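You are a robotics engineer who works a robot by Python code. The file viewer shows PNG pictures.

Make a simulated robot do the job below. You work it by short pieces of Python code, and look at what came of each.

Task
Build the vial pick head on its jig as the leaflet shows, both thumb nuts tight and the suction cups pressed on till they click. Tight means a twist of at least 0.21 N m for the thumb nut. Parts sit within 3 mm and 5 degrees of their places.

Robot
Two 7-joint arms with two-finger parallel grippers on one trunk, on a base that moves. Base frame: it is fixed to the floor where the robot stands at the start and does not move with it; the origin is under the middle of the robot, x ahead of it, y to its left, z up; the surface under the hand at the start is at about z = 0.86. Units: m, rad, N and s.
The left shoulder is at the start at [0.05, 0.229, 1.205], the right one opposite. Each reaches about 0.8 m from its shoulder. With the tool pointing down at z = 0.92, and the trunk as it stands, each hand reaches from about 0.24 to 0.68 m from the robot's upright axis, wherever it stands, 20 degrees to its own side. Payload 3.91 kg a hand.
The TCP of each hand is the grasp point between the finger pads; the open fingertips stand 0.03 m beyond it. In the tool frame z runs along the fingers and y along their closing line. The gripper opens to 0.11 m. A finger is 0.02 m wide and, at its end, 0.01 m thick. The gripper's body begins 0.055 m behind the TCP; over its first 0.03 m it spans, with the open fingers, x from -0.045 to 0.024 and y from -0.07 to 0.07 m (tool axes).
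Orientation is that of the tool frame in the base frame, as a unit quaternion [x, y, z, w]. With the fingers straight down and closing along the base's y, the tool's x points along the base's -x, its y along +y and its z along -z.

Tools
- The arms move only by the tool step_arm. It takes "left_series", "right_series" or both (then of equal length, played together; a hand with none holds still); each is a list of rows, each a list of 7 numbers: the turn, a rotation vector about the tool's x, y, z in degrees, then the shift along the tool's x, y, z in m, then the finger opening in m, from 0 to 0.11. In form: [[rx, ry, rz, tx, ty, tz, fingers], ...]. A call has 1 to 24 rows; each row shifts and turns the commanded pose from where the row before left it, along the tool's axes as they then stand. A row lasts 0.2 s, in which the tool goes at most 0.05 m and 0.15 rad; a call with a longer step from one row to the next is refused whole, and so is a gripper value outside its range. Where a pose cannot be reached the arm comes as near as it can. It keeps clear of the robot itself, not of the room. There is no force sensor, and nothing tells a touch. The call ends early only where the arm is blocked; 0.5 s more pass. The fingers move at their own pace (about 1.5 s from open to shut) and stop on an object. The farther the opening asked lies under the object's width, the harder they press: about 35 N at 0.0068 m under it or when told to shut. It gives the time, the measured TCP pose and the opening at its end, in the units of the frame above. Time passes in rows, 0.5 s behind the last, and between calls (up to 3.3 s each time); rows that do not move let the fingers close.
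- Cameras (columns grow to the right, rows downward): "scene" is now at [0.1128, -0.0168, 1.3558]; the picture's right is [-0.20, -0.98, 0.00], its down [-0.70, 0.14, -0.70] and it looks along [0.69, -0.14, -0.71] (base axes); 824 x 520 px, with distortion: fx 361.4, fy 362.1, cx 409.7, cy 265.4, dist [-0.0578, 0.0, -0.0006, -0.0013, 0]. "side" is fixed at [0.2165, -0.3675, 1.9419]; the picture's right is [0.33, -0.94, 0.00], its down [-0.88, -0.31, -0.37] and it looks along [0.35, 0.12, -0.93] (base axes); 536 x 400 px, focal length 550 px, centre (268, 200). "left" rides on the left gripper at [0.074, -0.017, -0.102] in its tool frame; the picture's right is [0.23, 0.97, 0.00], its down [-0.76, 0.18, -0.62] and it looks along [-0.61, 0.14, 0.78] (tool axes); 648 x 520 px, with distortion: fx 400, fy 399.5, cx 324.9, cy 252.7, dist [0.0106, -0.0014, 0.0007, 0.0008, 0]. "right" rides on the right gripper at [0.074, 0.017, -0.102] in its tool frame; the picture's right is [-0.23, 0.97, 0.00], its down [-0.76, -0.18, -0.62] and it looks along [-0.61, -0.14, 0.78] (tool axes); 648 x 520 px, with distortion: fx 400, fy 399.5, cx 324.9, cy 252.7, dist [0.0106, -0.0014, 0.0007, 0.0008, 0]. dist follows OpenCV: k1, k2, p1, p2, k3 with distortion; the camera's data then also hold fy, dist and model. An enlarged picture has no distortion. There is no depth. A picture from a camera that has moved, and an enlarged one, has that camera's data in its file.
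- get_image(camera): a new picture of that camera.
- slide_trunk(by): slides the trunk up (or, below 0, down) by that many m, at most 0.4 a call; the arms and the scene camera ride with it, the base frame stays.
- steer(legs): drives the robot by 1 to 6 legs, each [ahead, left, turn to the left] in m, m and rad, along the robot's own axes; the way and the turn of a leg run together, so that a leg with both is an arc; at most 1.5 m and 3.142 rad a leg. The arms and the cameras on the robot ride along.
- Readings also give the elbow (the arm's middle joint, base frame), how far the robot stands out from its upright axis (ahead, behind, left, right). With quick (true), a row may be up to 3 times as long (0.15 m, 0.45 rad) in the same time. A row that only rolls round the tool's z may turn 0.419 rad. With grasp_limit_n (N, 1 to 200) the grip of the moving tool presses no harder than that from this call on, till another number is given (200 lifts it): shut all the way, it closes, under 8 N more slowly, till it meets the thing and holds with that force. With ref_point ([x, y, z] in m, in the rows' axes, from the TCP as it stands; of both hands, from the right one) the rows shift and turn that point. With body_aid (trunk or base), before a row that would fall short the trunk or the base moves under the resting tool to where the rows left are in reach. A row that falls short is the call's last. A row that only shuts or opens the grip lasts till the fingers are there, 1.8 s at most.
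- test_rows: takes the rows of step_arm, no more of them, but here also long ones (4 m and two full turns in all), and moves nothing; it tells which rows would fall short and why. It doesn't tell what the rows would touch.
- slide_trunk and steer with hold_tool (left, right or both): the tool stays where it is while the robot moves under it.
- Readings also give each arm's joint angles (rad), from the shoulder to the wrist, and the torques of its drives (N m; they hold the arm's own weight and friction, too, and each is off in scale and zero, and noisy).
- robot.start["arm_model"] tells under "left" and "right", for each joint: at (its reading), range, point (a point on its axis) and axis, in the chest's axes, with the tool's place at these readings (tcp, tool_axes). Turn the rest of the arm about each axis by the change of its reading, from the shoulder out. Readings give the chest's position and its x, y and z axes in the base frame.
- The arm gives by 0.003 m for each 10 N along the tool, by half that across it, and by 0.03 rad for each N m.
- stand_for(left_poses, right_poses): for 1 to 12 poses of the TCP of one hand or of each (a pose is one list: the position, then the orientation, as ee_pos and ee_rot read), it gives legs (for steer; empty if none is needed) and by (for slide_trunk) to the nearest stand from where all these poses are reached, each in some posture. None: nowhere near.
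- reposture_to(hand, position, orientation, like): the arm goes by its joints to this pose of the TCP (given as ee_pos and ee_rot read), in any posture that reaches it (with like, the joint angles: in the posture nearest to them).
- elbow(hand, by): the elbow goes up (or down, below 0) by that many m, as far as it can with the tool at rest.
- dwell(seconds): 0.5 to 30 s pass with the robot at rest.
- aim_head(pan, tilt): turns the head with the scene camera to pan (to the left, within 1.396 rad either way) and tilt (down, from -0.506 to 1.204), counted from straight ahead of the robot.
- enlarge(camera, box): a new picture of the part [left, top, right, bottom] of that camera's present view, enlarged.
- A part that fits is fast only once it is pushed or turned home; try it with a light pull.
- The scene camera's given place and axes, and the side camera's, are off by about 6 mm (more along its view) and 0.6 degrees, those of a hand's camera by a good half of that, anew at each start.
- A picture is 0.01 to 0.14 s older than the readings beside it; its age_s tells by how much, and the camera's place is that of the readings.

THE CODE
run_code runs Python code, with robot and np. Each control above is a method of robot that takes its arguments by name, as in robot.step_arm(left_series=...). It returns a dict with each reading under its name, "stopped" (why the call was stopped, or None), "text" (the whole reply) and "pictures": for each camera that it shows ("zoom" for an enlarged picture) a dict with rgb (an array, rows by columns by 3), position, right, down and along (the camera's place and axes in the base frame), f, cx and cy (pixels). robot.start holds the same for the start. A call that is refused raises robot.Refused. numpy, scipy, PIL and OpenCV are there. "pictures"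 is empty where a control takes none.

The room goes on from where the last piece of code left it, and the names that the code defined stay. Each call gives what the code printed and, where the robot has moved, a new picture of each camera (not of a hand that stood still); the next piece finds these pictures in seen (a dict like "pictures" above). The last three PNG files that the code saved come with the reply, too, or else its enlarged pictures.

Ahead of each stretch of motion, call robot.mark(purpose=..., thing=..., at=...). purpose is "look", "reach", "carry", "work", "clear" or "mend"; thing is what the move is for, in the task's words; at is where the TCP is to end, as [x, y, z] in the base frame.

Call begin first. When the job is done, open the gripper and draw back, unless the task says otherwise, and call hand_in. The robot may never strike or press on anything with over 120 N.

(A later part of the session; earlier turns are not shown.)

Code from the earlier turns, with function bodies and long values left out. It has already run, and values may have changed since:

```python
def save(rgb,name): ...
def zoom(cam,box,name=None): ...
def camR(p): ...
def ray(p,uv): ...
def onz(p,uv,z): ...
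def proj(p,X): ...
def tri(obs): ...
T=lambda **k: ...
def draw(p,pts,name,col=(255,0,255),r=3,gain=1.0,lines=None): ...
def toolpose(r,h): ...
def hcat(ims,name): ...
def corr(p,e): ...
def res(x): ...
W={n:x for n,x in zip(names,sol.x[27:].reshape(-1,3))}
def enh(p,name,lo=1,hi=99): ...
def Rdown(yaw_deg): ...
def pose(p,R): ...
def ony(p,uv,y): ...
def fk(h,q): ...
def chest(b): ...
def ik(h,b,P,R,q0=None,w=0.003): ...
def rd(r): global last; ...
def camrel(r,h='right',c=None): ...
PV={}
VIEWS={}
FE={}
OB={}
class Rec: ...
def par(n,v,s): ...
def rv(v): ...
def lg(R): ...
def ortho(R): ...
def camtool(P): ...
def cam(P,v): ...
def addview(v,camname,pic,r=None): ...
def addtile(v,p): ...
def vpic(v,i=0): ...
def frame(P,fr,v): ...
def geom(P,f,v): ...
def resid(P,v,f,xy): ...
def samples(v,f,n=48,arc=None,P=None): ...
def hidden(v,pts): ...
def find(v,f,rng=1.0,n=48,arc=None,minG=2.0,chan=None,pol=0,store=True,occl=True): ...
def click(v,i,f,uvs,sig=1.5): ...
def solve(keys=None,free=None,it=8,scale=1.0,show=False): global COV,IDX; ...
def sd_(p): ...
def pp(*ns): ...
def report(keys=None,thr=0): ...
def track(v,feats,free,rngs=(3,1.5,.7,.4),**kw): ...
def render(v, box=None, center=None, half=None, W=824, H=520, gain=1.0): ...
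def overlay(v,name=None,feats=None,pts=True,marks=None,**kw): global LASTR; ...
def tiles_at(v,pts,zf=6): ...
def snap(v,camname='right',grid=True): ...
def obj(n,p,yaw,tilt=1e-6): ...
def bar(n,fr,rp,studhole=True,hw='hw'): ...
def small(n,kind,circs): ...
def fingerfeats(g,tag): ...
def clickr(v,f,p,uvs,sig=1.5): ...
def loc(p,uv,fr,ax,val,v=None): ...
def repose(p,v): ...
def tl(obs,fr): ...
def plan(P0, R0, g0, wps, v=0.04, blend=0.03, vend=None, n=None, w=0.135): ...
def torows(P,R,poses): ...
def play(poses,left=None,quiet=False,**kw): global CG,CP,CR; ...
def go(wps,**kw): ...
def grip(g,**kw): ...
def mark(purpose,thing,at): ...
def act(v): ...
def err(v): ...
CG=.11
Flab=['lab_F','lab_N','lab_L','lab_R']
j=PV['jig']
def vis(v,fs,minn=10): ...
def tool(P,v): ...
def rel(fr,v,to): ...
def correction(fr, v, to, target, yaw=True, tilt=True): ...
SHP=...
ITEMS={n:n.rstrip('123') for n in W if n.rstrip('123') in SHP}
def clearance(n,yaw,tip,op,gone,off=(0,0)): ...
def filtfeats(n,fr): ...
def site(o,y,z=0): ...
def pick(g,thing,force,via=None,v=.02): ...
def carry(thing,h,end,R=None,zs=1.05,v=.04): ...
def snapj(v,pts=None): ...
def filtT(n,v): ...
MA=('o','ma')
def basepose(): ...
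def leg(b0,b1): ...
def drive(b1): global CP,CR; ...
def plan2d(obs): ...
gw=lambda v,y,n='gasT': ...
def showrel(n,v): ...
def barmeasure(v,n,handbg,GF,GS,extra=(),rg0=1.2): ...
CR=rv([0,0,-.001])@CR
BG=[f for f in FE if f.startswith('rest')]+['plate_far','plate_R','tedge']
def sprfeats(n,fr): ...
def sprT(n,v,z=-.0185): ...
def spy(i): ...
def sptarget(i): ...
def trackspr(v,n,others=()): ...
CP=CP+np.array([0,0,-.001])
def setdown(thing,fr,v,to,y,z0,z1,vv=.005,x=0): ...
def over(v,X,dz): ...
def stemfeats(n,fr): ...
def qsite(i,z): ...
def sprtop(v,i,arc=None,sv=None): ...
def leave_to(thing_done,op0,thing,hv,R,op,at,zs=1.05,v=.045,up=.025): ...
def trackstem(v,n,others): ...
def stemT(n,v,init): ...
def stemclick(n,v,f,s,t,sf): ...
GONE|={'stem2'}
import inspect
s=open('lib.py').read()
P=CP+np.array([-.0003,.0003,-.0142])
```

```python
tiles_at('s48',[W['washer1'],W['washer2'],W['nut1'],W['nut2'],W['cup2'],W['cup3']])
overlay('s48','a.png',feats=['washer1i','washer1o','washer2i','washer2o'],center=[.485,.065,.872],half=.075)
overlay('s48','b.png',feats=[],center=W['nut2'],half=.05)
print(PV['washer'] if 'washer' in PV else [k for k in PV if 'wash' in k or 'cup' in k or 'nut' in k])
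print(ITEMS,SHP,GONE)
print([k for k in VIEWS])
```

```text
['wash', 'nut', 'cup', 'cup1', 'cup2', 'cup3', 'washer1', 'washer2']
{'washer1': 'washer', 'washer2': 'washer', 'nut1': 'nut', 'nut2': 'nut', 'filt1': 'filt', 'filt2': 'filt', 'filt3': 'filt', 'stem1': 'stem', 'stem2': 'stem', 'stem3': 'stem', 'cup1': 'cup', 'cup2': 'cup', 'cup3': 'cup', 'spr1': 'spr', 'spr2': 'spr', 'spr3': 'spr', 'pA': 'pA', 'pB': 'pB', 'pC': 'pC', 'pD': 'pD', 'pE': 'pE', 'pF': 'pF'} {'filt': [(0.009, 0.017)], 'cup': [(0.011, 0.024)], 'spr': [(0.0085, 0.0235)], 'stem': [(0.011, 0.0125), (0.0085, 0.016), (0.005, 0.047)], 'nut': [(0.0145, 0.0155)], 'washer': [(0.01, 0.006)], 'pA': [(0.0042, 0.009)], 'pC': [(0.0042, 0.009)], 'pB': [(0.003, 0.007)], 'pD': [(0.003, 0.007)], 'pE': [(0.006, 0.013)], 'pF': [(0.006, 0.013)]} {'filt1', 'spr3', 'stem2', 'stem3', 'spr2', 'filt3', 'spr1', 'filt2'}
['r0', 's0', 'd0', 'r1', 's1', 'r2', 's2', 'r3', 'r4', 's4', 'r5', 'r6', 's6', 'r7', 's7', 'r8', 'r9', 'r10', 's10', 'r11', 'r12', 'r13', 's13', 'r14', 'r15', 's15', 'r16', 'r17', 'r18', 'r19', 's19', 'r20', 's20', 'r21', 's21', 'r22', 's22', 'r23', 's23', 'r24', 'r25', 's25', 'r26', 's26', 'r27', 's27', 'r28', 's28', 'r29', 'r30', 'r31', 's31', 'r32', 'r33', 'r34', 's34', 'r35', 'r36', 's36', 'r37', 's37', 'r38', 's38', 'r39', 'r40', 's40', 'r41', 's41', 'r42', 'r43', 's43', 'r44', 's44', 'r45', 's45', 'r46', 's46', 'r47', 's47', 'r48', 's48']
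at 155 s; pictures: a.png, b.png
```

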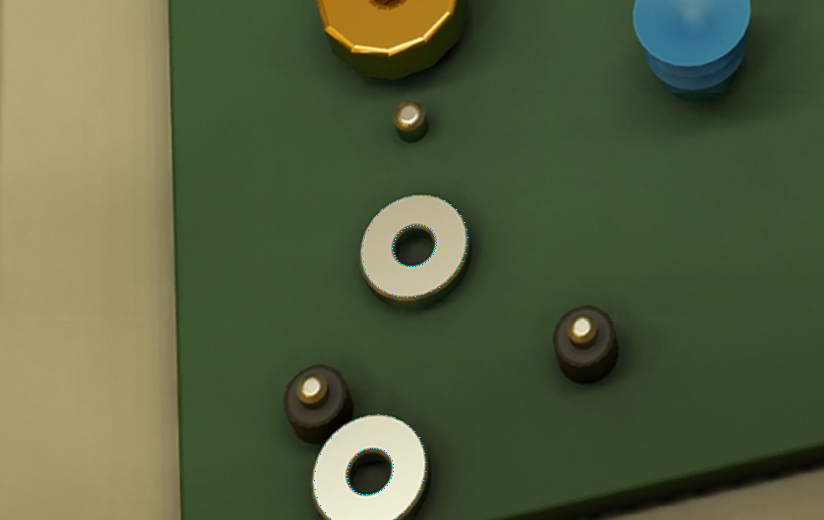

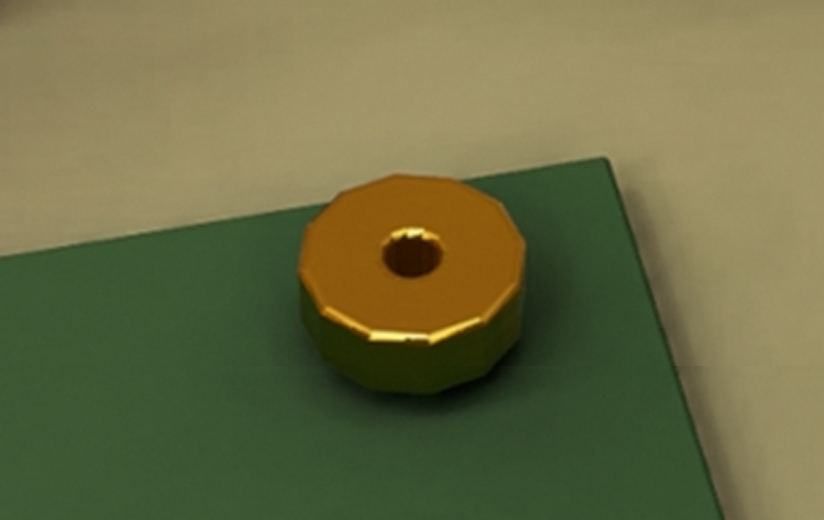

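```python
GONE.add('stem1')
print(PV['wash'],PV['nut'],PV['cup'],PV['washer1'],PV['washer2'])
for n,G in(('washer1',GONE),('washer2',GONE),('washer2',GONE|{'washer1'}),('washer1',GONE|{'washer2'})):
    print(n,[(y,round(clearance(n,y,.001,.029,G)[0]*1000,1),clearance(n,y,.001,.029,G)[1]) for y in range(0,-181,-10)])
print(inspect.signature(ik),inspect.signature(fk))
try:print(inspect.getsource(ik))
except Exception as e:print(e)
# earlier hand views on the mat
for v in VIEWS:
    if v[0]=='r':
        p,R=tool(PV,v)
        if p[1]>-.1:print(v,np.round(p,3),round(np.degrees(np.arctan2(-R[1,0],-R[0,0])),1),round(VIEWS[v]['r']['right_finger_gap'],3),[k[1] for k in OB if k[0]==v])
```

```text
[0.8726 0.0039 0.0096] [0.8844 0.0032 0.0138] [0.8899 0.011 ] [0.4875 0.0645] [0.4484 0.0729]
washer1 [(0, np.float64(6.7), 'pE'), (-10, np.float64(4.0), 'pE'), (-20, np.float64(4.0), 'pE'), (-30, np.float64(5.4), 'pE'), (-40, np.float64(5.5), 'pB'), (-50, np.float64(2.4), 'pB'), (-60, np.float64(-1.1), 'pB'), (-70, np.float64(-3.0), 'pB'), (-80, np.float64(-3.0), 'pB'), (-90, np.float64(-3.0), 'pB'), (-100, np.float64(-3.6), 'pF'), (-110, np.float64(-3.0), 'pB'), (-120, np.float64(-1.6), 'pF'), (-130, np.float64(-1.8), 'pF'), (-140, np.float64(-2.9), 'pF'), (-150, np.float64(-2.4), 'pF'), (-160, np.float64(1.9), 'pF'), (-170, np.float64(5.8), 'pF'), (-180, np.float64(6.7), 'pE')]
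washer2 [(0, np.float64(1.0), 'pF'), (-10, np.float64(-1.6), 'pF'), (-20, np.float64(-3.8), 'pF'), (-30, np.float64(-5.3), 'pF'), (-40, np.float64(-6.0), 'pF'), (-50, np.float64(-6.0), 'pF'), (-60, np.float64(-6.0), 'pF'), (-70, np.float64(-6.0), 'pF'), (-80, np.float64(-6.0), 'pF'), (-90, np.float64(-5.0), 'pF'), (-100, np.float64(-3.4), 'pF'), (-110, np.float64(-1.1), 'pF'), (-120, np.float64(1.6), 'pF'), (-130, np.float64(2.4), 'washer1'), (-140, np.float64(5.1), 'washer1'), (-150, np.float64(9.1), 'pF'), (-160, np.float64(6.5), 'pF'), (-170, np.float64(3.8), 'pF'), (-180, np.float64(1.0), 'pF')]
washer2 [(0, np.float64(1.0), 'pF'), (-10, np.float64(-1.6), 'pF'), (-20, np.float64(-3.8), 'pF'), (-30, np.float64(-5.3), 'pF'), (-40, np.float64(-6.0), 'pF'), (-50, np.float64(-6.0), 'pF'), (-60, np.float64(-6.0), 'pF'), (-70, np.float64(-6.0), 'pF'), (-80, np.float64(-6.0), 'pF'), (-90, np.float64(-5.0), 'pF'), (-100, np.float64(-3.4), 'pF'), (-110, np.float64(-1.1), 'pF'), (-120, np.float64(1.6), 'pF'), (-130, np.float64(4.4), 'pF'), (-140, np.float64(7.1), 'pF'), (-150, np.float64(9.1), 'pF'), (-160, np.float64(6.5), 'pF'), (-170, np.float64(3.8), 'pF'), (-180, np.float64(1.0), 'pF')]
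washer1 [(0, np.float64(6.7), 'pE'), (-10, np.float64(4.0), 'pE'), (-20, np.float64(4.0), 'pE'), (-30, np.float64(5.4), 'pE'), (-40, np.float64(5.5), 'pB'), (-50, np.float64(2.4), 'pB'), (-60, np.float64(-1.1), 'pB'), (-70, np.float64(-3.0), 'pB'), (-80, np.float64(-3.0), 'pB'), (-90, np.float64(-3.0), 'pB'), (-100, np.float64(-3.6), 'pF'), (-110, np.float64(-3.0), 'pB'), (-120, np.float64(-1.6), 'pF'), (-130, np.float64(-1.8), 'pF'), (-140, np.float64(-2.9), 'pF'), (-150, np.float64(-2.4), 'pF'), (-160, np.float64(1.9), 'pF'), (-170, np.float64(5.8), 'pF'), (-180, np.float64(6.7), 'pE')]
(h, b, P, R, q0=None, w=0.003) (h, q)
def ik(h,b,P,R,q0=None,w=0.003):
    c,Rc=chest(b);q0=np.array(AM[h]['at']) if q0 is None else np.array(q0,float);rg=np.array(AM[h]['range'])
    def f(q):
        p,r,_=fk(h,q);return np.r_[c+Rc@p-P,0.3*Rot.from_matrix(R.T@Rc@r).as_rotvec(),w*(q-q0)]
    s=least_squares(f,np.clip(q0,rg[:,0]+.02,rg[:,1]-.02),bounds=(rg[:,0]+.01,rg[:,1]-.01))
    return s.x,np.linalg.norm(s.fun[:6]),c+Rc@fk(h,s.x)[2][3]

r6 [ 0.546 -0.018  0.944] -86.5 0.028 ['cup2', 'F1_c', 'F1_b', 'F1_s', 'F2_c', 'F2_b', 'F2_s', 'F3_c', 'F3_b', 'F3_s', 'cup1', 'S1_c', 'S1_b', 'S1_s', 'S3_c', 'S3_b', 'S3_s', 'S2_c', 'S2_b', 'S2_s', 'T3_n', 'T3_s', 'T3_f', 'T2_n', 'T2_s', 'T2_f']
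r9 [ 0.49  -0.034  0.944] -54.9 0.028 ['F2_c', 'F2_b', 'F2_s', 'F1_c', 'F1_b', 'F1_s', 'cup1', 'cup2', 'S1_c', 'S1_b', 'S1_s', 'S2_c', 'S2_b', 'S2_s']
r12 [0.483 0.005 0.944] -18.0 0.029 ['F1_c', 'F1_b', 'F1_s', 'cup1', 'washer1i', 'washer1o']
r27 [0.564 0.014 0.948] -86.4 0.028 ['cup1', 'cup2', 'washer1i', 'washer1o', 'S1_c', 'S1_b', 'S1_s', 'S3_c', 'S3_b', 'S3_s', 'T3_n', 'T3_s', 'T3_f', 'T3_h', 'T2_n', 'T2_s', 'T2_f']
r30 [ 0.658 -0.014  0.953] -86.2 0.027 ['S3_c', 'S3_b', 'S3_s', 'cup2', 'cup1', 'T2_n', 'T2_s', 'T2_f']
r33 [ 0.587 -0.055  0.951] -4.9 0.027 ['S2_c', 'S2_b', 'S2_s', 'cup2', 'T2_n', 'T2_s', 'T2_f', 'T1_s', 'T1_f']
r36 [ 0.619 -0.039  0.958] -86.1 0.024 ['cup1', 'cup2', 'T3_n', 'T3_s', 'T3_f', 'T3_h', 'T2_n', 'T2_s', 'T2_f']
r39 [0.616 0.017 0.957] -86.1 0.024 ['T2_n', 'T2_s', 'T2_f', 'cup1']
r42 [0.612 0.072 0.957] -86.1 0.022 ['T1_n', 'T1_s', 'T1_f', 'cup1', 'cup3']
at 155 s; pictures: none, as the robot has not moved
```

```python
a=overlay('r12',None,feats=['washer1i','washer1o'],center=[*PV['washer1'],.871],half=.03,W=412,H=412,gain=1.3)
b=overlay('r27',None,feats=['washer1i','washer1o'],center=[*PV['washer1'],.871],half=.03,W=412,H=412,gain=1.3)
hcat([a,b]).save('a.png') if not isinstance(hcat([a,b]),np.ndarray) else None
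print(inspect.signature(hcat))
a=overlay('r42',None,feats=[],center=W['nut1']-[0,0,.007],half=.03,W=412,H=412,gain=1.3)
b=overlay('r27',None,feats=[],center=W['nut1']-[0,0,.007],half=.03,W=412,H=412,gain=1.3)
hcat([a,b]).save('b.png')
print(PV['F1'] if 'F1' in PV else '',[k for k in PV if not k.startswith('v:')])
```

```text
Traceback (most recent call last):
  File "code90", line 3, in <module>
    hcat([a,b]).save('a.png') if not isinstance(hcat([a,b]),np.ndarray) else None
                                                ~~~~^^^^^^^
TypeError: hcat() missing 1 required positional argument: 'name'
at 155 s; pictures: none, as the robot has not moved
```

```python
hcat([a,b],'a.png')
a=overlay('r42',None,feats=[],center=W['nut1']-[0,0,.007],half=.03,W=412,H=412,gain=1.3)
b=overlay('r27',None,feats=[],center=W['nut1']-[0,0,.007],half=.03,W=412,H=412,gain=1.3)
hcat([a,b],'b.png')
print({k:np.round(PV[k],4) for k in PV if not k.startswith('v:')})
```

```text
{'mount': array([ 0.0061,  0.0008,  0.002 ,  0.003 , -0.0014, -0.0047]), 'mount_scene': array([ 0.0052,  0.0008,  0.0054, -0.002 , -0.0008, -0.004 ]), 'mount_side': array([ 0.0013,  0.0003,  0.005 ,  0.0053,  0.0016, -0.0061]), 'jig': array([ 0.5379, -0.2494,  0.9   ,  0.    ,  0.    ,  0.0632]), 'spa': array([ 0.6304, -0.2595,  0.8776,  0.    ,  0.    ,  0.0985]), 'man': array([ 0.6977, -0.2392,  0.9155,  0.    ,  0.    ,  0.0637]), 'top': array([ 0.5466, -0.5102,  0.8858,  0.    ,  0.    ,  0.0882]), 'gas': array([ 0.822 , -0.5731,  0.8629,  0.    ,  0.    , -1.3751]), 'pitch': array([0.034]), 'stud': array([0.082]), 'hl': array([0.098]), 'hw': array([0.018]), 'r_spa': array([0.0096, 0.0037]), 'r_man': array([0.0097]), 'r_top': array([0.0055, 0.0035]), 'r_gas': array([0.0098, 0.0037]), 'hwg': array([0.0179, 0.0981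]), 'js': array([ 0.034 ,  0.0981, -0.0265,  0.0037]), 'bush': array([0.0122, 0.0166]), 'studg': array([0.0028, 0.066 ]), 'filt': array([0.8828, 0.0081]), 'wash': array([0.8726, 0.0039, 0.0096]), 'nut': array([0.8844, 0.0032, 0.0138]), 'cup': array([0.8899, 0.011 ]), 'stem': array([0.9156, 0.0022]), 'spr': array([0.8924, 0.0078]), 'filt1': array([0.4831, 0.0064]), 'cup1': array([0.5163, 0.0099]), 'filt2': array([ 0.4904, -0.0343]), 'cup2': array([ 0.5598, -0.0544]), 'filt3': array([ 0.5463, -0.0195]), 'cup3': array([0.6534, 0.0767]), 'washer1': array([0.4875, 0.0645]), 'washer2': array([0.4484, 0.0729]), 'fg': array([0.0098, 0.0009, 0.0297]), 'lab': array([-0.0289, -0.0431,  0.0401, -0.0278]), 'manT': array([ 0.0011, -0.0001, -0.0146, -0.0023, -0.0047,  1.5728]), 'r_manc': array([0.0097]), 'hwc': array([0.0179, 0.0977]), 'manT5': array([ 0.0011, -0.0001, -0.0146, -0.0041, -0.0057,  1.5733]), 'ma': array([ 0.5382, -0.2489,  0.9287,  0.    ,  0.    ,  0.064 ]), 'gfilt': array([0.0087, 0.0011, 0.0151]), 'F1': array([0.4833, 0.0055, 0.8841, 0.    , 0.    , 0.    ]), 'F2': array([ 0.4906, -0.0351,  0.8841,  0.    ,  0.    ,  0.    ]), 'F3': array([ 0.5463, -0.0203,  0.8841,  0.    ,  0.    ,  0.    ]), 'F3T': array([-0.0004, -0.    , -0.02  , -0.0003, -0.0012,  0.    ]), 'F2T': array([-0.0015,  0.    , -0.0198, -0.0012,  0.0009,  0.    ]), 'F1T': array([ 0.0001,  0.    , -0.0201, -0.0012,  0.0002,  0.    ]), 'tipg': array([0.002, 0.066]), 'gasT': array([-0.0072,  0.    , -0.0287, -0.001 , -0.0046,  1.5703]), 'G0': array([ 0.0003, -0.034 ,  0.0103,  0.    ,  0.    ,  0.    ]), 'G1': array([0.0001, 0.0001, 0.0103, 0.    , 0.    , 0.    ]), 'G2': array([-0.0007,  0.0338,  0.0103,  0.    ,  0.    ,  0.    ]), 'rest': array([ 0.1355,  0.1848,  0.0452,  0.0648, -0.0062, -0.0394,  0.0002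]), 'plate': array([ 0.0449, -0.0295,  0.1099]), 'tedge': array([-0.1189, -0.0406]), 'spaT': array([ 0.001 , -0.    , -0.017 ,  0.0054, -0.006 ,  1.5725]), 'sp2': array([ 0.0008, -0.0006,  0.021 ,  0.0005,  0.001 ,  0.0027]), 'gspr': array([0.0081, 0.0012, 0.0214]), 'S1': array([0.5653, 0.0134, 0.8919, 0.    , 0.    , 0.    ]), 'S2': array([ 0.5875, -0.0556,  0.8919,  0.    ,  0.    ,  0.    ]), 'S3': array([ 0.6585, -0.0148,  0.8919,  0.    ,  0.    ,  0.    ]), 'S1T': array([ 0.0003,  0.0001, -0.019 ,  0.0007,  0.0153,  0.    ]), 'S3T': array([ 0.0008,  0.0001, -0.0192, -0.0012,  0.0146,  0.    ]), 'S2T': array([-0.0002,  0.0001, -0.0196, -0.0057,  0.0081,  0.    ]), 'gst': array([ 0.0031, -0.001 ,  0.0047, -0.0081,  0.0084, -0.0324,  0.0109, -0.0362]), 'T1': array([0.613 , 0.0713, 0.9156, 0.0004, 0.0026, 0.    ]), 'T2': array([ 0.6166,  0.0163,  0.9156,  0.0008, -0.0018,  0.    ]), 'T3': array([ 0.6201, -0.0387,  0.9155,  0.0023,  0.0015,  0.    ]), 'Q0': array([-0.0001, -0.0341,  0.034 ,  0.    ,  0.    ,  0.    ]), 'Q1': array([ 0.0011, -0.0005,  0.0337,  0.    ,  0.    ,  0.    ]), 'Q2': array([0.0004, 0.0337, 0.034 , 0.    , 0.    , 0.    ]), 'spig': array([0.0048]), 'T3T': array([ 0.0003,  0.0001, -0.0057, -0.0002,  0.0035,  0.    ]), 'T2T': array([ 0.0002,  0.0001, -0.0032, -0.0006,  0.0024,  0.    ]), 'T1T': array([ 0.0001,  0.0001, -0.0035, -0.0002,  0.0016,  0.    ]), 'U0': array([ 0.    , -0.0344,  0.07  ,  0.    ,  0.    ,  0.    ]), 'U1': array([ 0.    , -0.0004,  0.07  ,  0.    ,  0.    ,  0.    ]), 'U2': array([0.    , 0.0336, 0.07  , 0.    , 0.    , 0.    ]), 'topT': array([-0.0002, -0.    , -0.0123, -0.0006,  0.0032,  1.5721])}
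at 155 s; pictures: a.png, b.png
```

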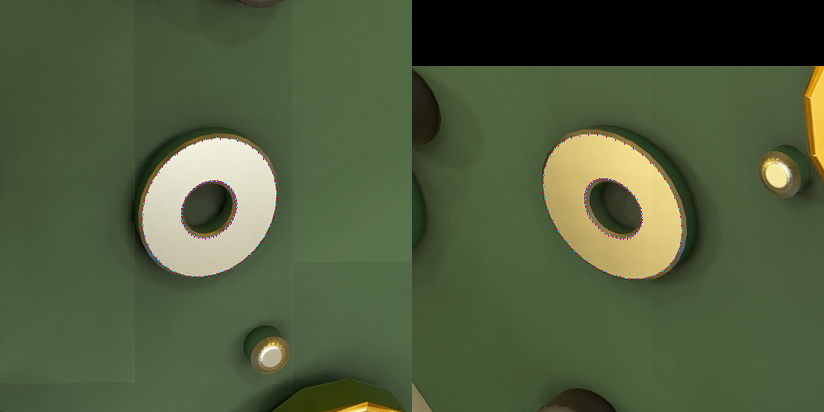

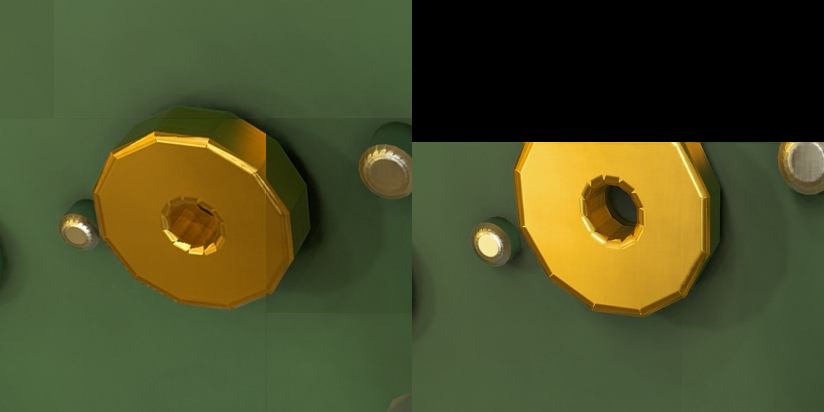

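```python
ims=[]
for dz in(.004,.005):FE['tmp%d'%(dz*1000)]=('circle',('w',),lambda P,dz=dz:(P['washer1'][0],P['washer1'][1],P['wash'][0]-dz,.0100))
for v in('r12','r27'):ims.append(overlay(v,None,feats=['tmp4','tmp5'],center=[*PV['washer1'],.871],half=.016,W=600,H=600,gain=1.8))
hcat(ims,'a.png')
# nut: polygon features
def polyf(n,fr,gp,zf,rf,pre):
    out=[]
    for k in range(12):
        def fn(P,k=k):
            r=rf(P)/np.cos(np.pi/12);a0=(k-.5)*np.pi/6;a1=(k+.5)*np.pi/6;z=zf(P)
            return (r*np.cos(a0),r*np.sin(a0),z),(r*np.cos(a1),r*np.sin(a1),z)
        FE['%s_%s%d'%(n,pre,k)]=('line',fr,fn);out.append('%s_%s%d'%(n,pre,k))
    return out
par('gnut',[.0132,.0138,-.0006,-.010,.0040],[.001,.001,.0004,.004,.001])
def nutf(n,fr):
    t=polyf(n,fr,'gnut',lambda P:0,lambda P:P['gnut'][0],'t')
    c=polyf(n,fr,'gnut',lambda P:P['gnut'][2],lambda P:P['gnut'][1],'c')
    b=polyf(n,fr,'gnut',lambda P:P['gnut'][3],lambda P:P['gnut'][1],'b')
    FE[n+'_h']=('circle',fr,lambda P:(0,0,0,P['gnut'][4]));return t,c,b
par('N1',[.5344,.0668,.8835,0,0,0],[.003,.003,.003,1e-6,1e-6,.5]);NF1=nutf('N1',('o','N1'))
par('N2',[.6713,-.0499,.8835,0,0,0],[.003,.003,.003,1e-6,1e-6,.5]);NF2=nutf('N2',('o','N2'))
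ims=[];RP={}
for v in('r42','r27'):
    ims.append(overlay(v,None,feats=NF1[0]+NF1[2]+['N1_h'],center=W['nut1']-[0,0,.004],half=.022,W=600,H=600,gain=1.3));RP[v]=LASTR
hcat(ims,'b.png')
```

```text
at 155 s; pictures: a.png, b.png
```

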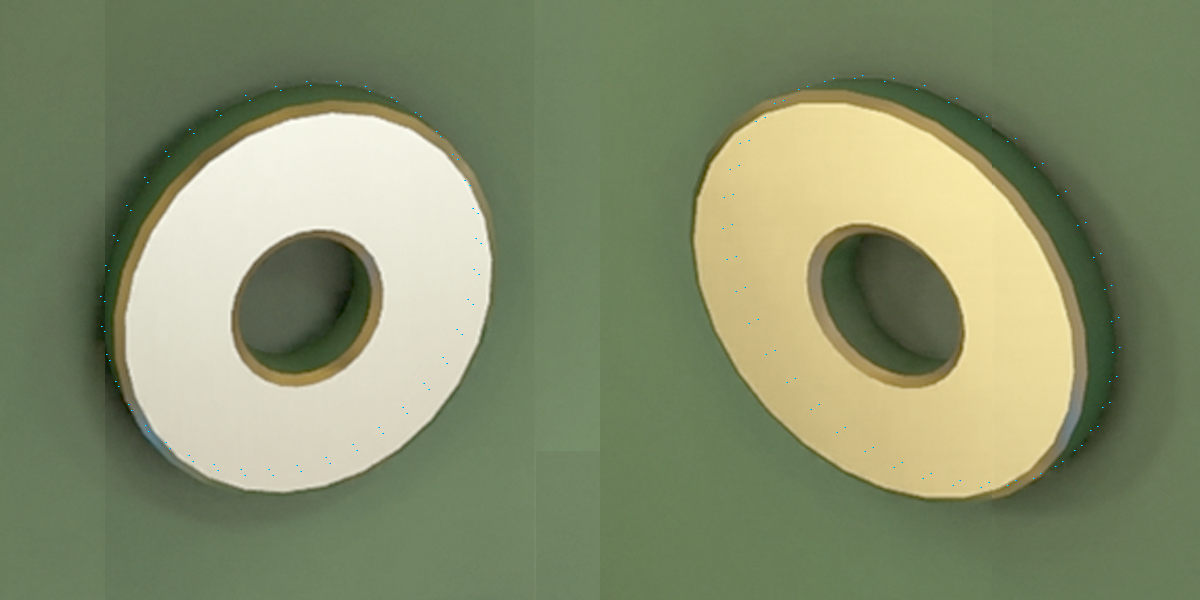

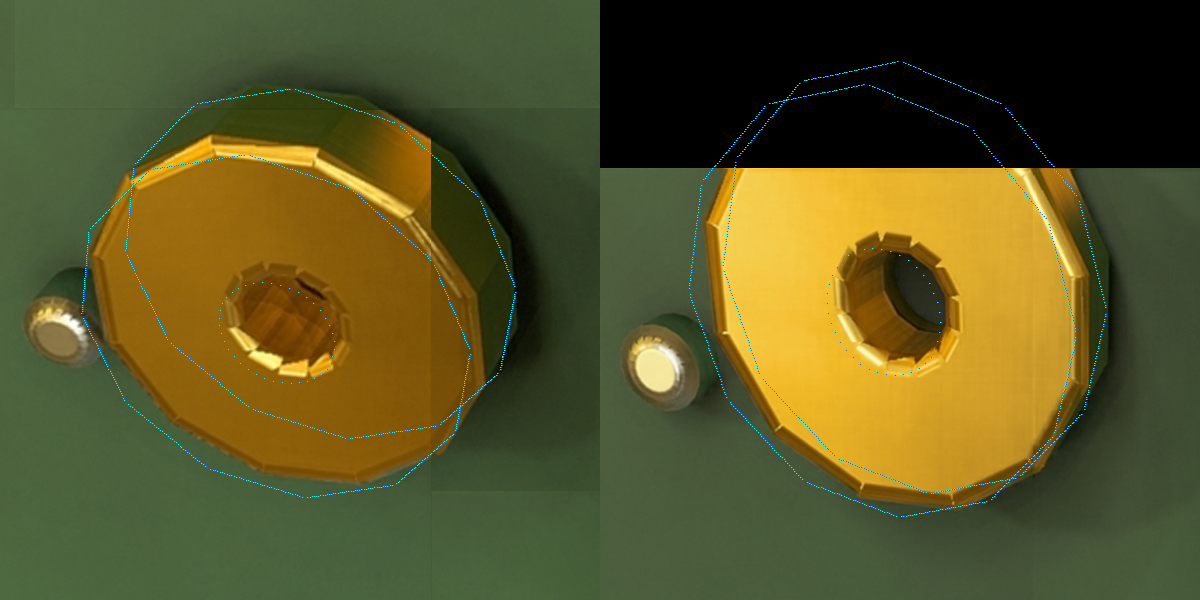

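```python
Rw=Rdown(-34);w1=np.r_[PV['washer1'],.8982]
leave_to('top bar',.05,'washer',np.r_[w1[:2],.928],Rw,.029,w1,zs=1.052,up=.02)
snap('r49')
def washf(n,fr):
    FE[n+'_i']=('circle',fr,lambda P:(0,0,0,P['wash'][1]));FE[n+'_o']=('circle',fr,lambda P:(0,0,0,P['wash'][2]))
par('W1',[*PV['washer1'],PV['wash'][0],0,0,0],[.002,.002,.001,1e-6,1e-6,1e-6]);washf('W1',('o','W1'))
par('W2',[*PV['washer2'],PV['wash'][0],0,0,0],[.002,.002,.001,1e-6,1e-6,1e-6]);washf('W2',('o','W2'))
track('r49',['washer1i','washer1o'],['v:r49'],rngs=(2,1,.4));err('r49');report([k for k in OB if k[0]=='r49'])
overlay('r49','a.png',center=[*PV['washer1'],.872],half=.05)
```

```text
t 159.1 stopped None R [0.4861, 0.0647, 0.9285] [0.293, 0.956, 0.0, 0.0] gap 0.0289 
  q [1.559, 0.154, -1.85, 1.833, -1.656, 1.302, -0.822] tq [12.67, 0.12, 5.24, 0.15, -0.11, 0.0, 0.0] elb [0.5127, -0.2247, 1.1976] chest [0.1434, 0.0203, 1.2079]
  read-cmd [-1.4  0.2  0.5] [ 0.   0.  -1.4] rows 13
r49 actual-cmd mm [-0.87 -0.34 -0.5 ] mrad [-0.19  0.35 -0.74]
r49/washer1i n48 1.1 in93%; r49/washer1o n48 0.6 in58%;
at 159 s; pictures: scene, right, side, a.png
```

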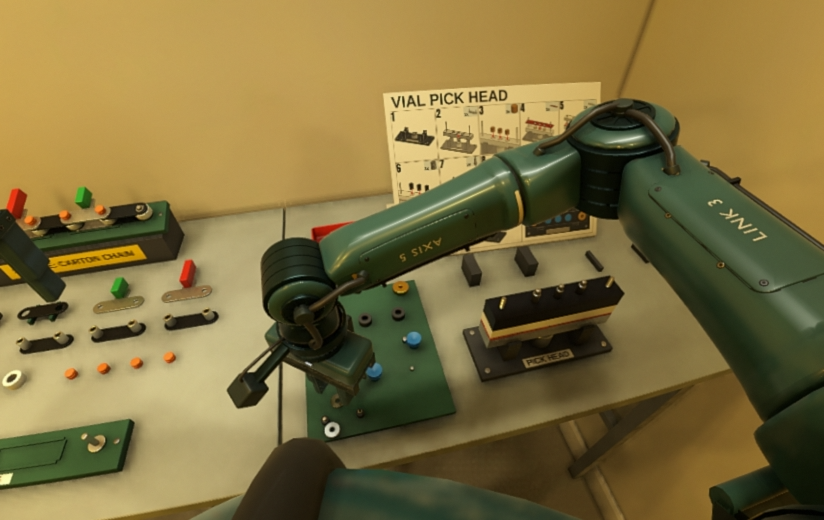

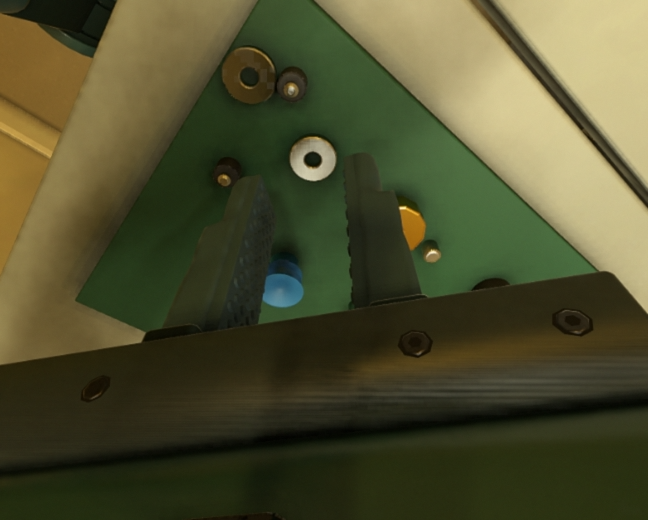

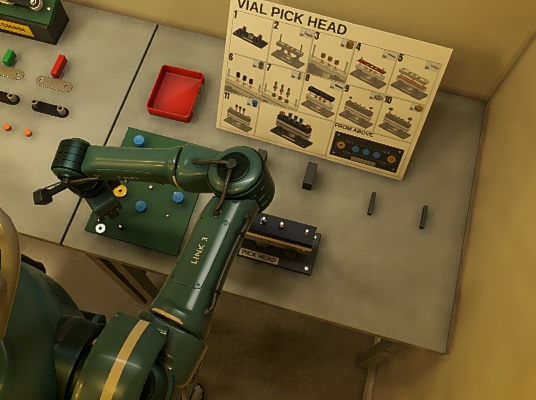

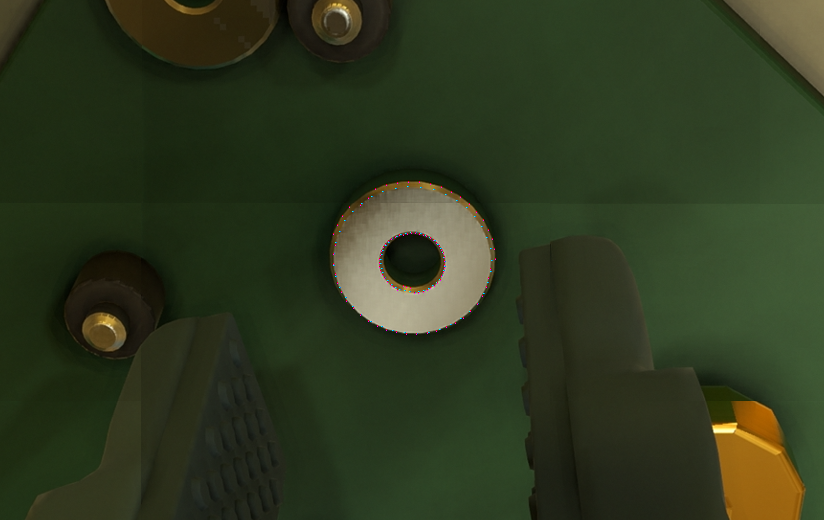

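```python
track('r49',['washer1i','washer1o','washer2i','washer2o','cup1'],['v:r49'],rngs=(1,.4));err('r49');report([k for k in OB if k[0]=='r49'])
ks=[k for k in OB if k[1] in('washer1i','washer1o','washer2i','washer2o','cup1')];print(ks)
solve(ks,['v:r49','wash','washer1','washer2']);pp('wash','washer1','washer2');err('r49')
snap('s49','scene');VIEWS['s49']['toolview']='r49'
tiles_at('s49',[j[:3]+[-.03,.085,-.02],j[:3]+[-.03,-.06,-.02],site('ma',.07,.05),site('ma',-.07,.05),site('ma',0,.05),site('ma',0,0)])
track('s49',['js0','js1','js3']+Flab,['v:s49'],rngs=(2,1,.5))
overlay('s49','b.png',feats=['ma_tipL','ma_tipR','U0_n','U1_n','U2_n'],center=site('ma',0,.04),half=.12,gain=1.4,W=1200,H=700)
overlay('r49','a.png',center=[.47,.065,.872],half=.06)
```

```text
r49 actual-cmd mm [-0.88 -0.22 -0.55] mrad [-1.6  -0.89 -2.51]
r49/washer1i n48 0.8 in97%; r49/washer1o n48 0.3 in93%; r49/washer2i n48 1.2 in66%; r49/washer2o n48 1.4 in68%; r49/cup1 n21 0.3 in100%; 
[('s0', 'cup1'), ('s0', 'washer1i'), ('s0', 'washer1o'), ('s0', 'washer2i'), ('s0', 'washer2o'), ('d0', 'cup1'), ('d0', 'washer1i'), ('d0', 'washer1o'), ('d0', 'washer2i'), ('d0', 'washer2o'), ('s1', 'cup1'), ('s1', 'washer1i'), ('s1', 'washer1o'), ('s1', 'washer2i'), ('s1', 'washer2o'), ('r6', 'cup1'), ('r9', 'cup1'), ('r12', 'cup1'), ('r12', 'washer1i'), ('r12', 'washer1o'), ('r27', 'cup1'), ('r27', 'washer1i'), ('r27', 'washer1o'), ('r30', 'cup1'), ('r36', 'cup1'), ('r39', 'cup1'), ('r42', 'cup1'), ('r49', 'washer1i'), ('r49', 'washer1o'), ('r49', 'washer2i'), ('r49', 'washer2o'), ('r49', 'cup1')]
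wash [872.7    3.91   9.55] +- [0.03 0.01 0.01]
washer1 [487.45  64.52] +- [0.02 0.02]
washer2 [448.31  72.83] +- [0.04 0.03]
r49 actual-cmd mm [-0.88 -0.29 -0.51] mrad [-0.94 -0.4  -1.59]
at 159 s; pictures: b.png, a.png
```

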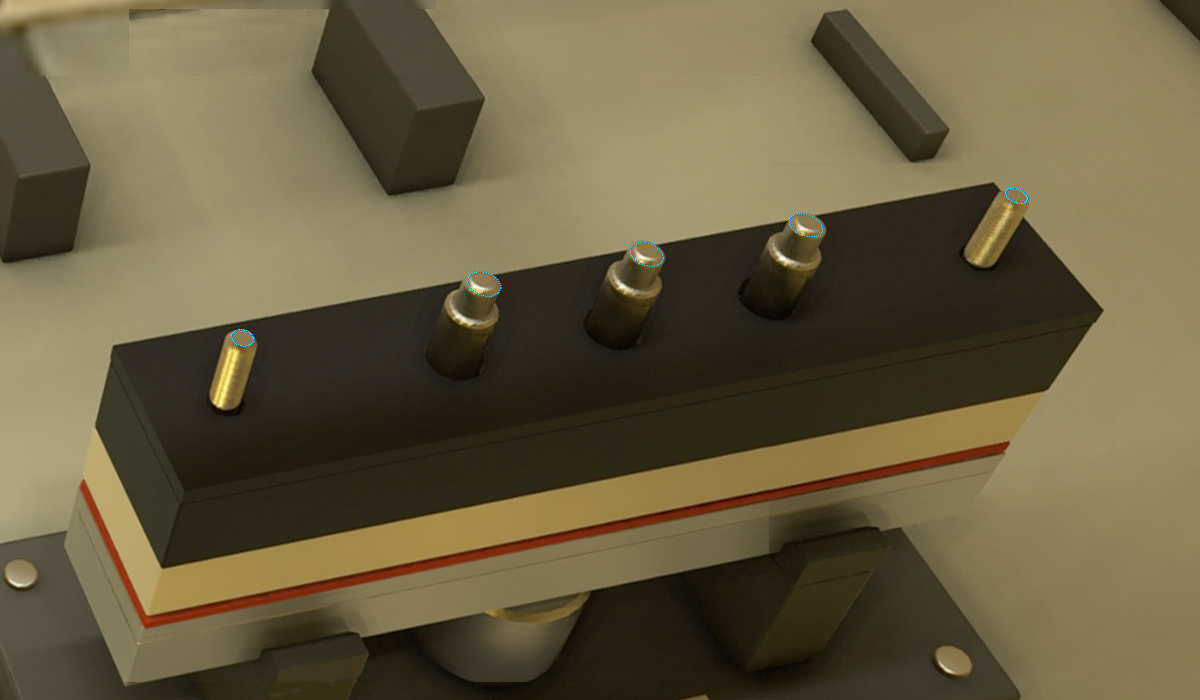

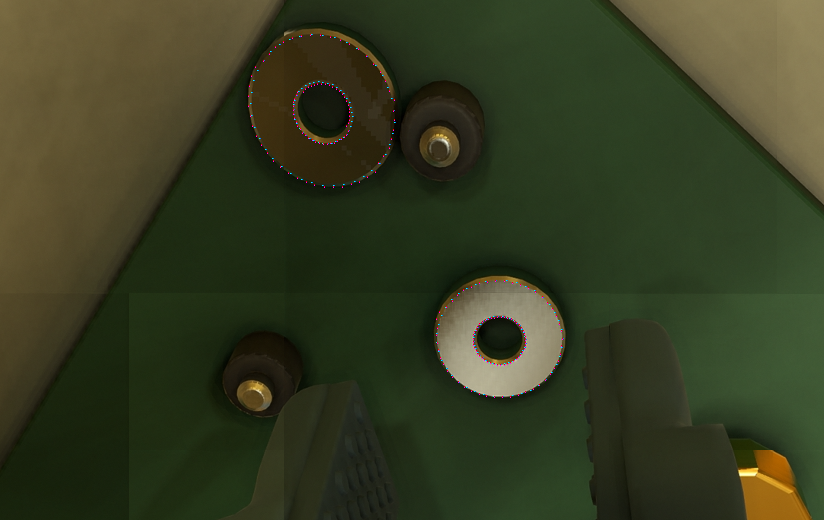

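```python
g=over('r49',[*PV['washer1'],PV['wash'][0]],.0260);print(g)
pick(g,'washer',12,v=.012)
rd(last)
snap('r50')
par('W1T',[0,0,-.026,0,0,0],[.002,.001,.002,.03,.03,1e-6]);washf('W1T',('t','W1T'))
track('r50',['washer2i','washer2o'],['v:r50'],rngs=(1.5,.7,.4));err('r50')
track('r50',['W1T_i','W1T_o'],['W1T'],rngs=(2,1,.4));pp('W1T');report([k for k in OB if k[0]=='r50'])
overlay('r50','a.png',center=[*PV['washer1'],.872],half=.04,gain=1.3)
```

```text
[0.4876 0.0647 0.8991]
t 161.7 stopped None R [0.4874, 0.0646, 0.9007] [0.293, 0.956, 0.0, 0.0] gap 0.0189 
  q [1.506, 0.14, -1.894, 1.798, -1.712, 1.264, -0.824] tq [12.56, 0.29, 5.16, 0.32, -0.07, 0.01, 0.01] elb [0.5107, -0.2219, 1.1827] chest [0.1434, 0.0202, 1.2079]
  read-cmd [-0.2 -0.1  1.6] [ 0.   0.  -1.4] rows 1
t 161.7 stopped None R [0.4874, 0.0646, 0.9007] [0.293, 0.956, 0.0, 0.0] gap 0.0189 
  q [1.506, 0.14, -1.894, 1.798, -1.712, 1.264, -0.824] tq [12.56, 0.29, 5.16, 0.32, -0.07, 0.01, 0.01] elb [0.5107, -0.2219, 1.1827] chest [0.1434, 0.0202, 1.2079]
r50 actual-cmd mm [-0.54 -0.14 -0.87] mrad [-0.55  0.16  0.73]
W1T [  0.18  -0.4  -26.15  33.94 -67.45   0.  ] +- [ 0.3   0.11  0.56 12.95 12.    0.  ]
r50/washer2i n48 1.4 in68%; r50/washer2o n47 1.4 in59%; r50/W1T_i n44 3.6 in36%; r50/W1T_o n38 1.0 in71%;
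at 162 s; pictures: scene, right, side, a.png
```

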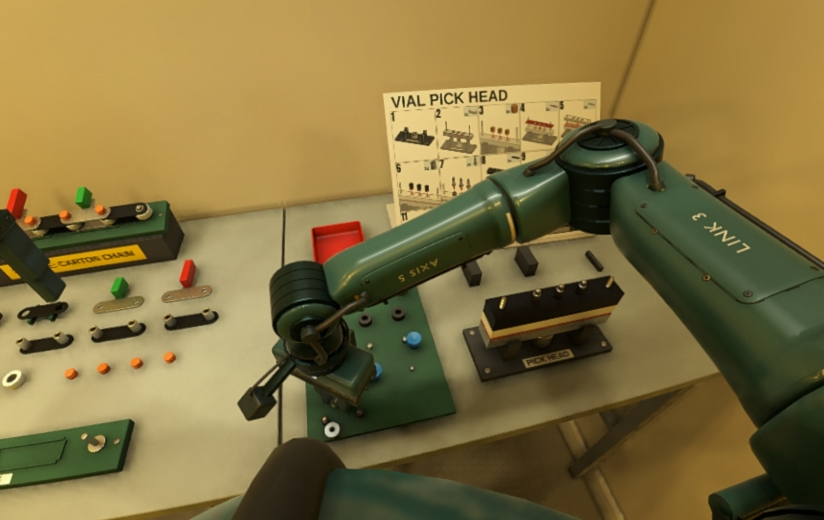

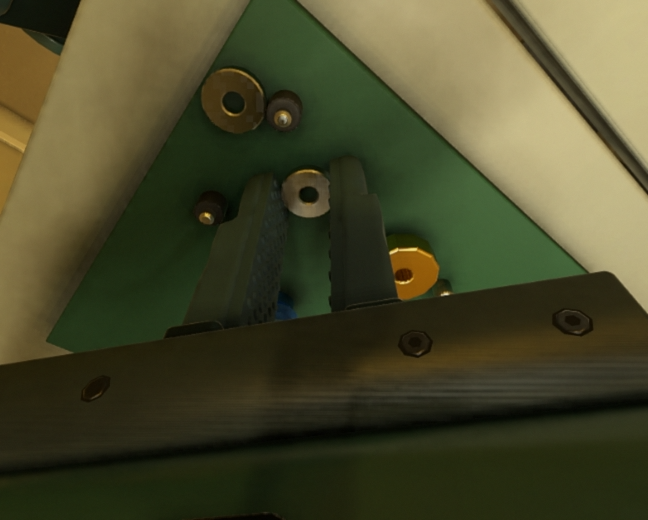

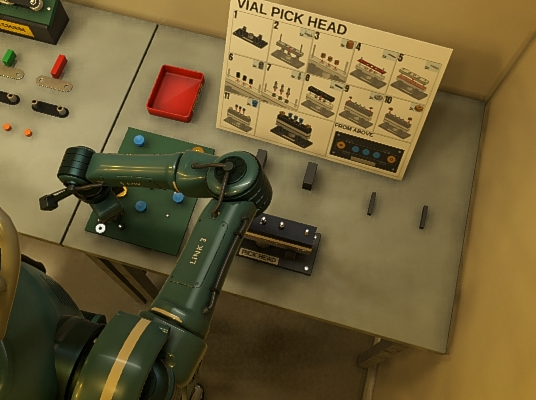

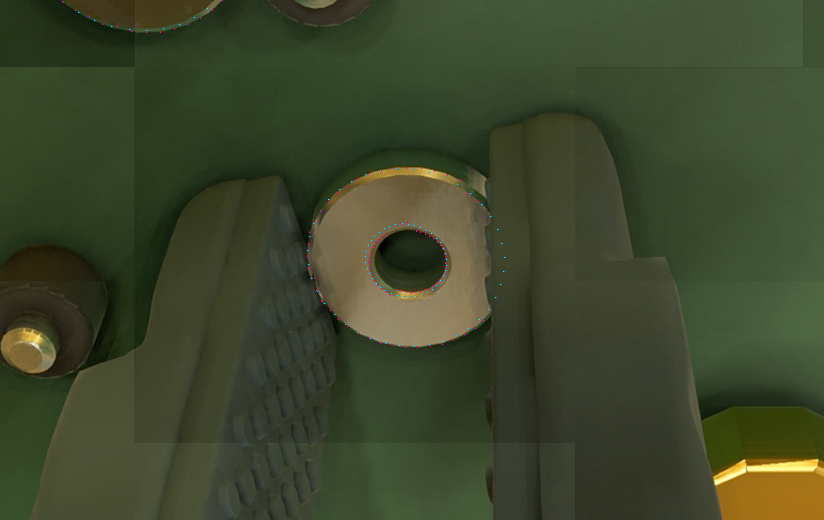

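```python
sL=site('ma',.082,.066);sR=site('ma',-.082,.066)
carry('washer',np.r_[sL[:2],1.044],np.r_[sL[:2],.9757+.0308],zs=1.058,v=.045)
snapj('51')
def washf(n,fr):
    FE[n+'_i']=('circle',fr,lambda P:(0,0,0,P['wash'][1]));FE[n+'_o']=('circle',fr,lambda P:(0,0,0,P['wash'][2]))
    FE[n+'_ic']=('circle',fr,lambda P:(0,0,-.0005,P['wash'][1]-.0005));FE[n+'_oc']=('circle',fr,lambda P:(0,0,-.0005,P['wash'][2]+.00048))
    return {n+'_o':dict(arc=(110,250)),n+'_i':dict(arc=(-60,60)),n+'_oc':dict(arc=(-45,45)),n+'_ic':dict(arc=(130,230))}
par('W1T',[0,0,-.0258,0,0,0],[.002,.0005,.0006,.01,.01,1e-6]);WF1=washf('W1T',('t','W1T'))
track('r51',WF1,['W1T'],rngs=(1.2,.5,.25));pp('W1T')
overlay('r51','a.png',feats=list(WF1)+['ma_tipL','U2_n','U1_n','js2']+BG,center=sL+[0,-.005,.005],half=.05,gain=1.3)
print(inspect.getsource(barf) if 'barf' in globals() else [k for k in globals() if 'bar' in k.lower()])
```

```text
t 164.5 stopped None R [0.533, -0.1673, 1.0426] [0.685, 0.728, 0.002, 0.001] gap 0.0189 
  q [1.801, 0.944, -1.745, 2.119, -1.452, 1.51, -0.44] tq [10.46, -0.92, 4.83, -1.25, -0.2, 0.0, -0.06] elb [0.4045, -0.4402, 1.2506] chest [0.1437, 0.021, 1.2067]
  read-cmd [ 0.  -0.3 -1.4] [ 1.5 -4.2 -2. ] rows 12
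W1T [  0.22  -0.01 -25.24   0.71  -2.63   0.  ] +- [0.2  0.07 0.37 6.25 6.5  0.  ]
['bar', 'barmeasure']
at 165 s; pictures: scene, right, side, a.png
```

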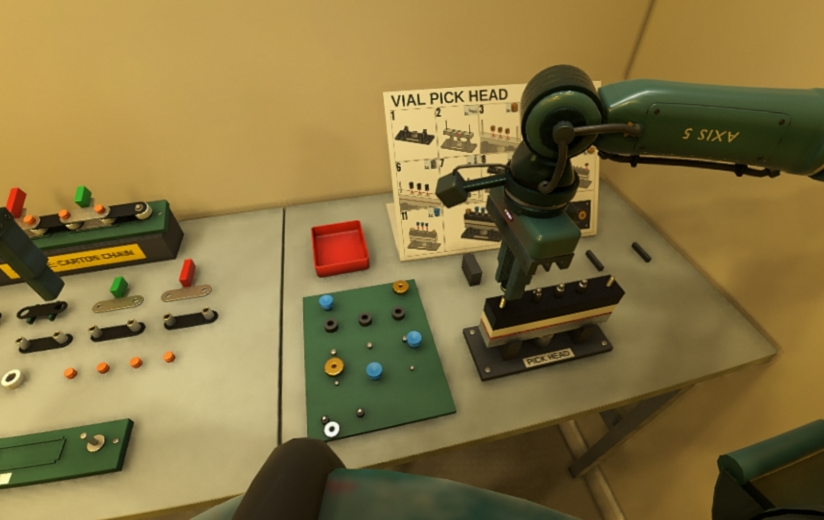

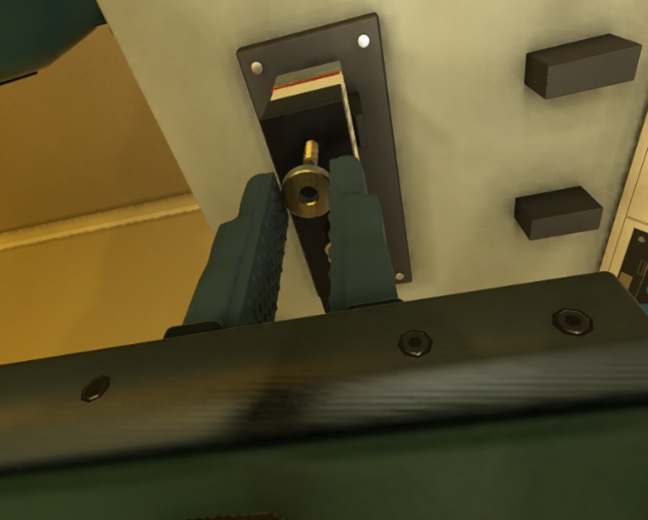

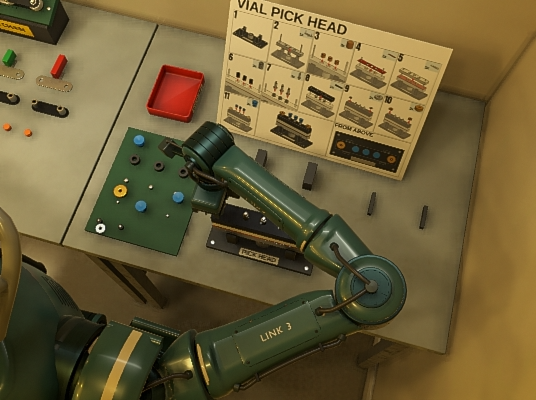

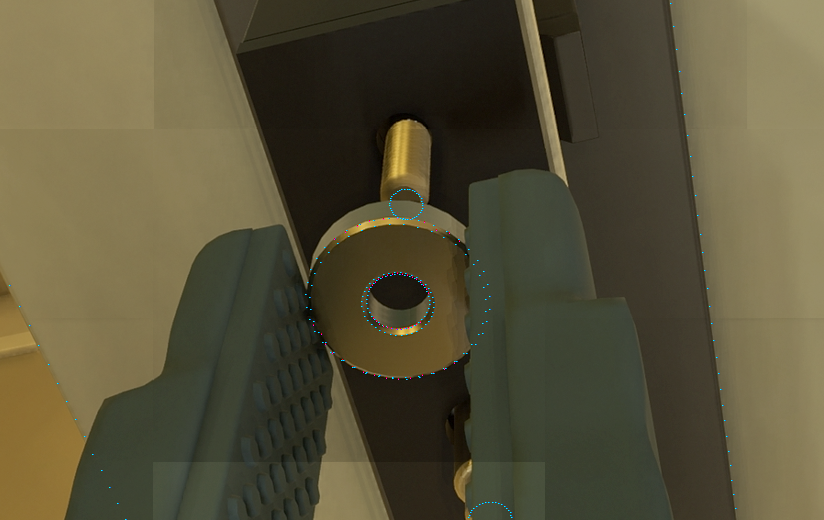

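```python
JF=['js0','js1','js2','js3']
track('r51',JF[:]+BG+['ma_stL'],['v:r51'],rngs=(2,1,.5));err('r51');report([k for k in OB if k[0]=='r51'])
print(rel(('t','W1T'),'r51',MA))
overlay('r51','a.png',feats=list(WF1)+['ma_tipL','ma_stL'],center=sL+[0,-.0,.005],half=.025,gain=1.3)
overlay('s51','b.png',feats=list(WF1)+['ma_tipL'],center=sL+[0,-.0,.015],half=.05,gain=1.3)
overlay('r51','c.png',box=0)
```

```text
r51 actual-cmd mm [-0.26 -0.79 -1.42] mrad [ 1.07 -3.55  0.04]
r51/W1T_o n15 0.6 in86%; r51/W1T_i n16 2.0 in50%; r51/W1T_oc n11 0.8 in90%; r51/W1T_ic n13 0.7 in100%; r51/js0 n48 2.5 in35%; r51/js1 n48 1.0 in93%; r51/restL_far n48 0.2 in100%; r51/restL_right n48 0.3 in100%; r51/restL_vn n48 0.3 in100%; r51/restL_bl n48 0.2 in100%; r51/restR_far n48 0.0 in100%; r51/restR_right n48 0.3 in100%; r51/restR_vn n48 0.3 in100%; r51/restR_bl n48 0.4 in100%; r51/plate_far n48 0.4 in100%; r51/tedge n26 0.3 in100%; r51/ma_stL n6 4.2 in33%; 
(array([-0.0002,  0.081 ,  0.0887]), array([ 0.002 , -0.0048, -1.5719]))
at 165 s; pictures: a.png, b.png, c.png
```

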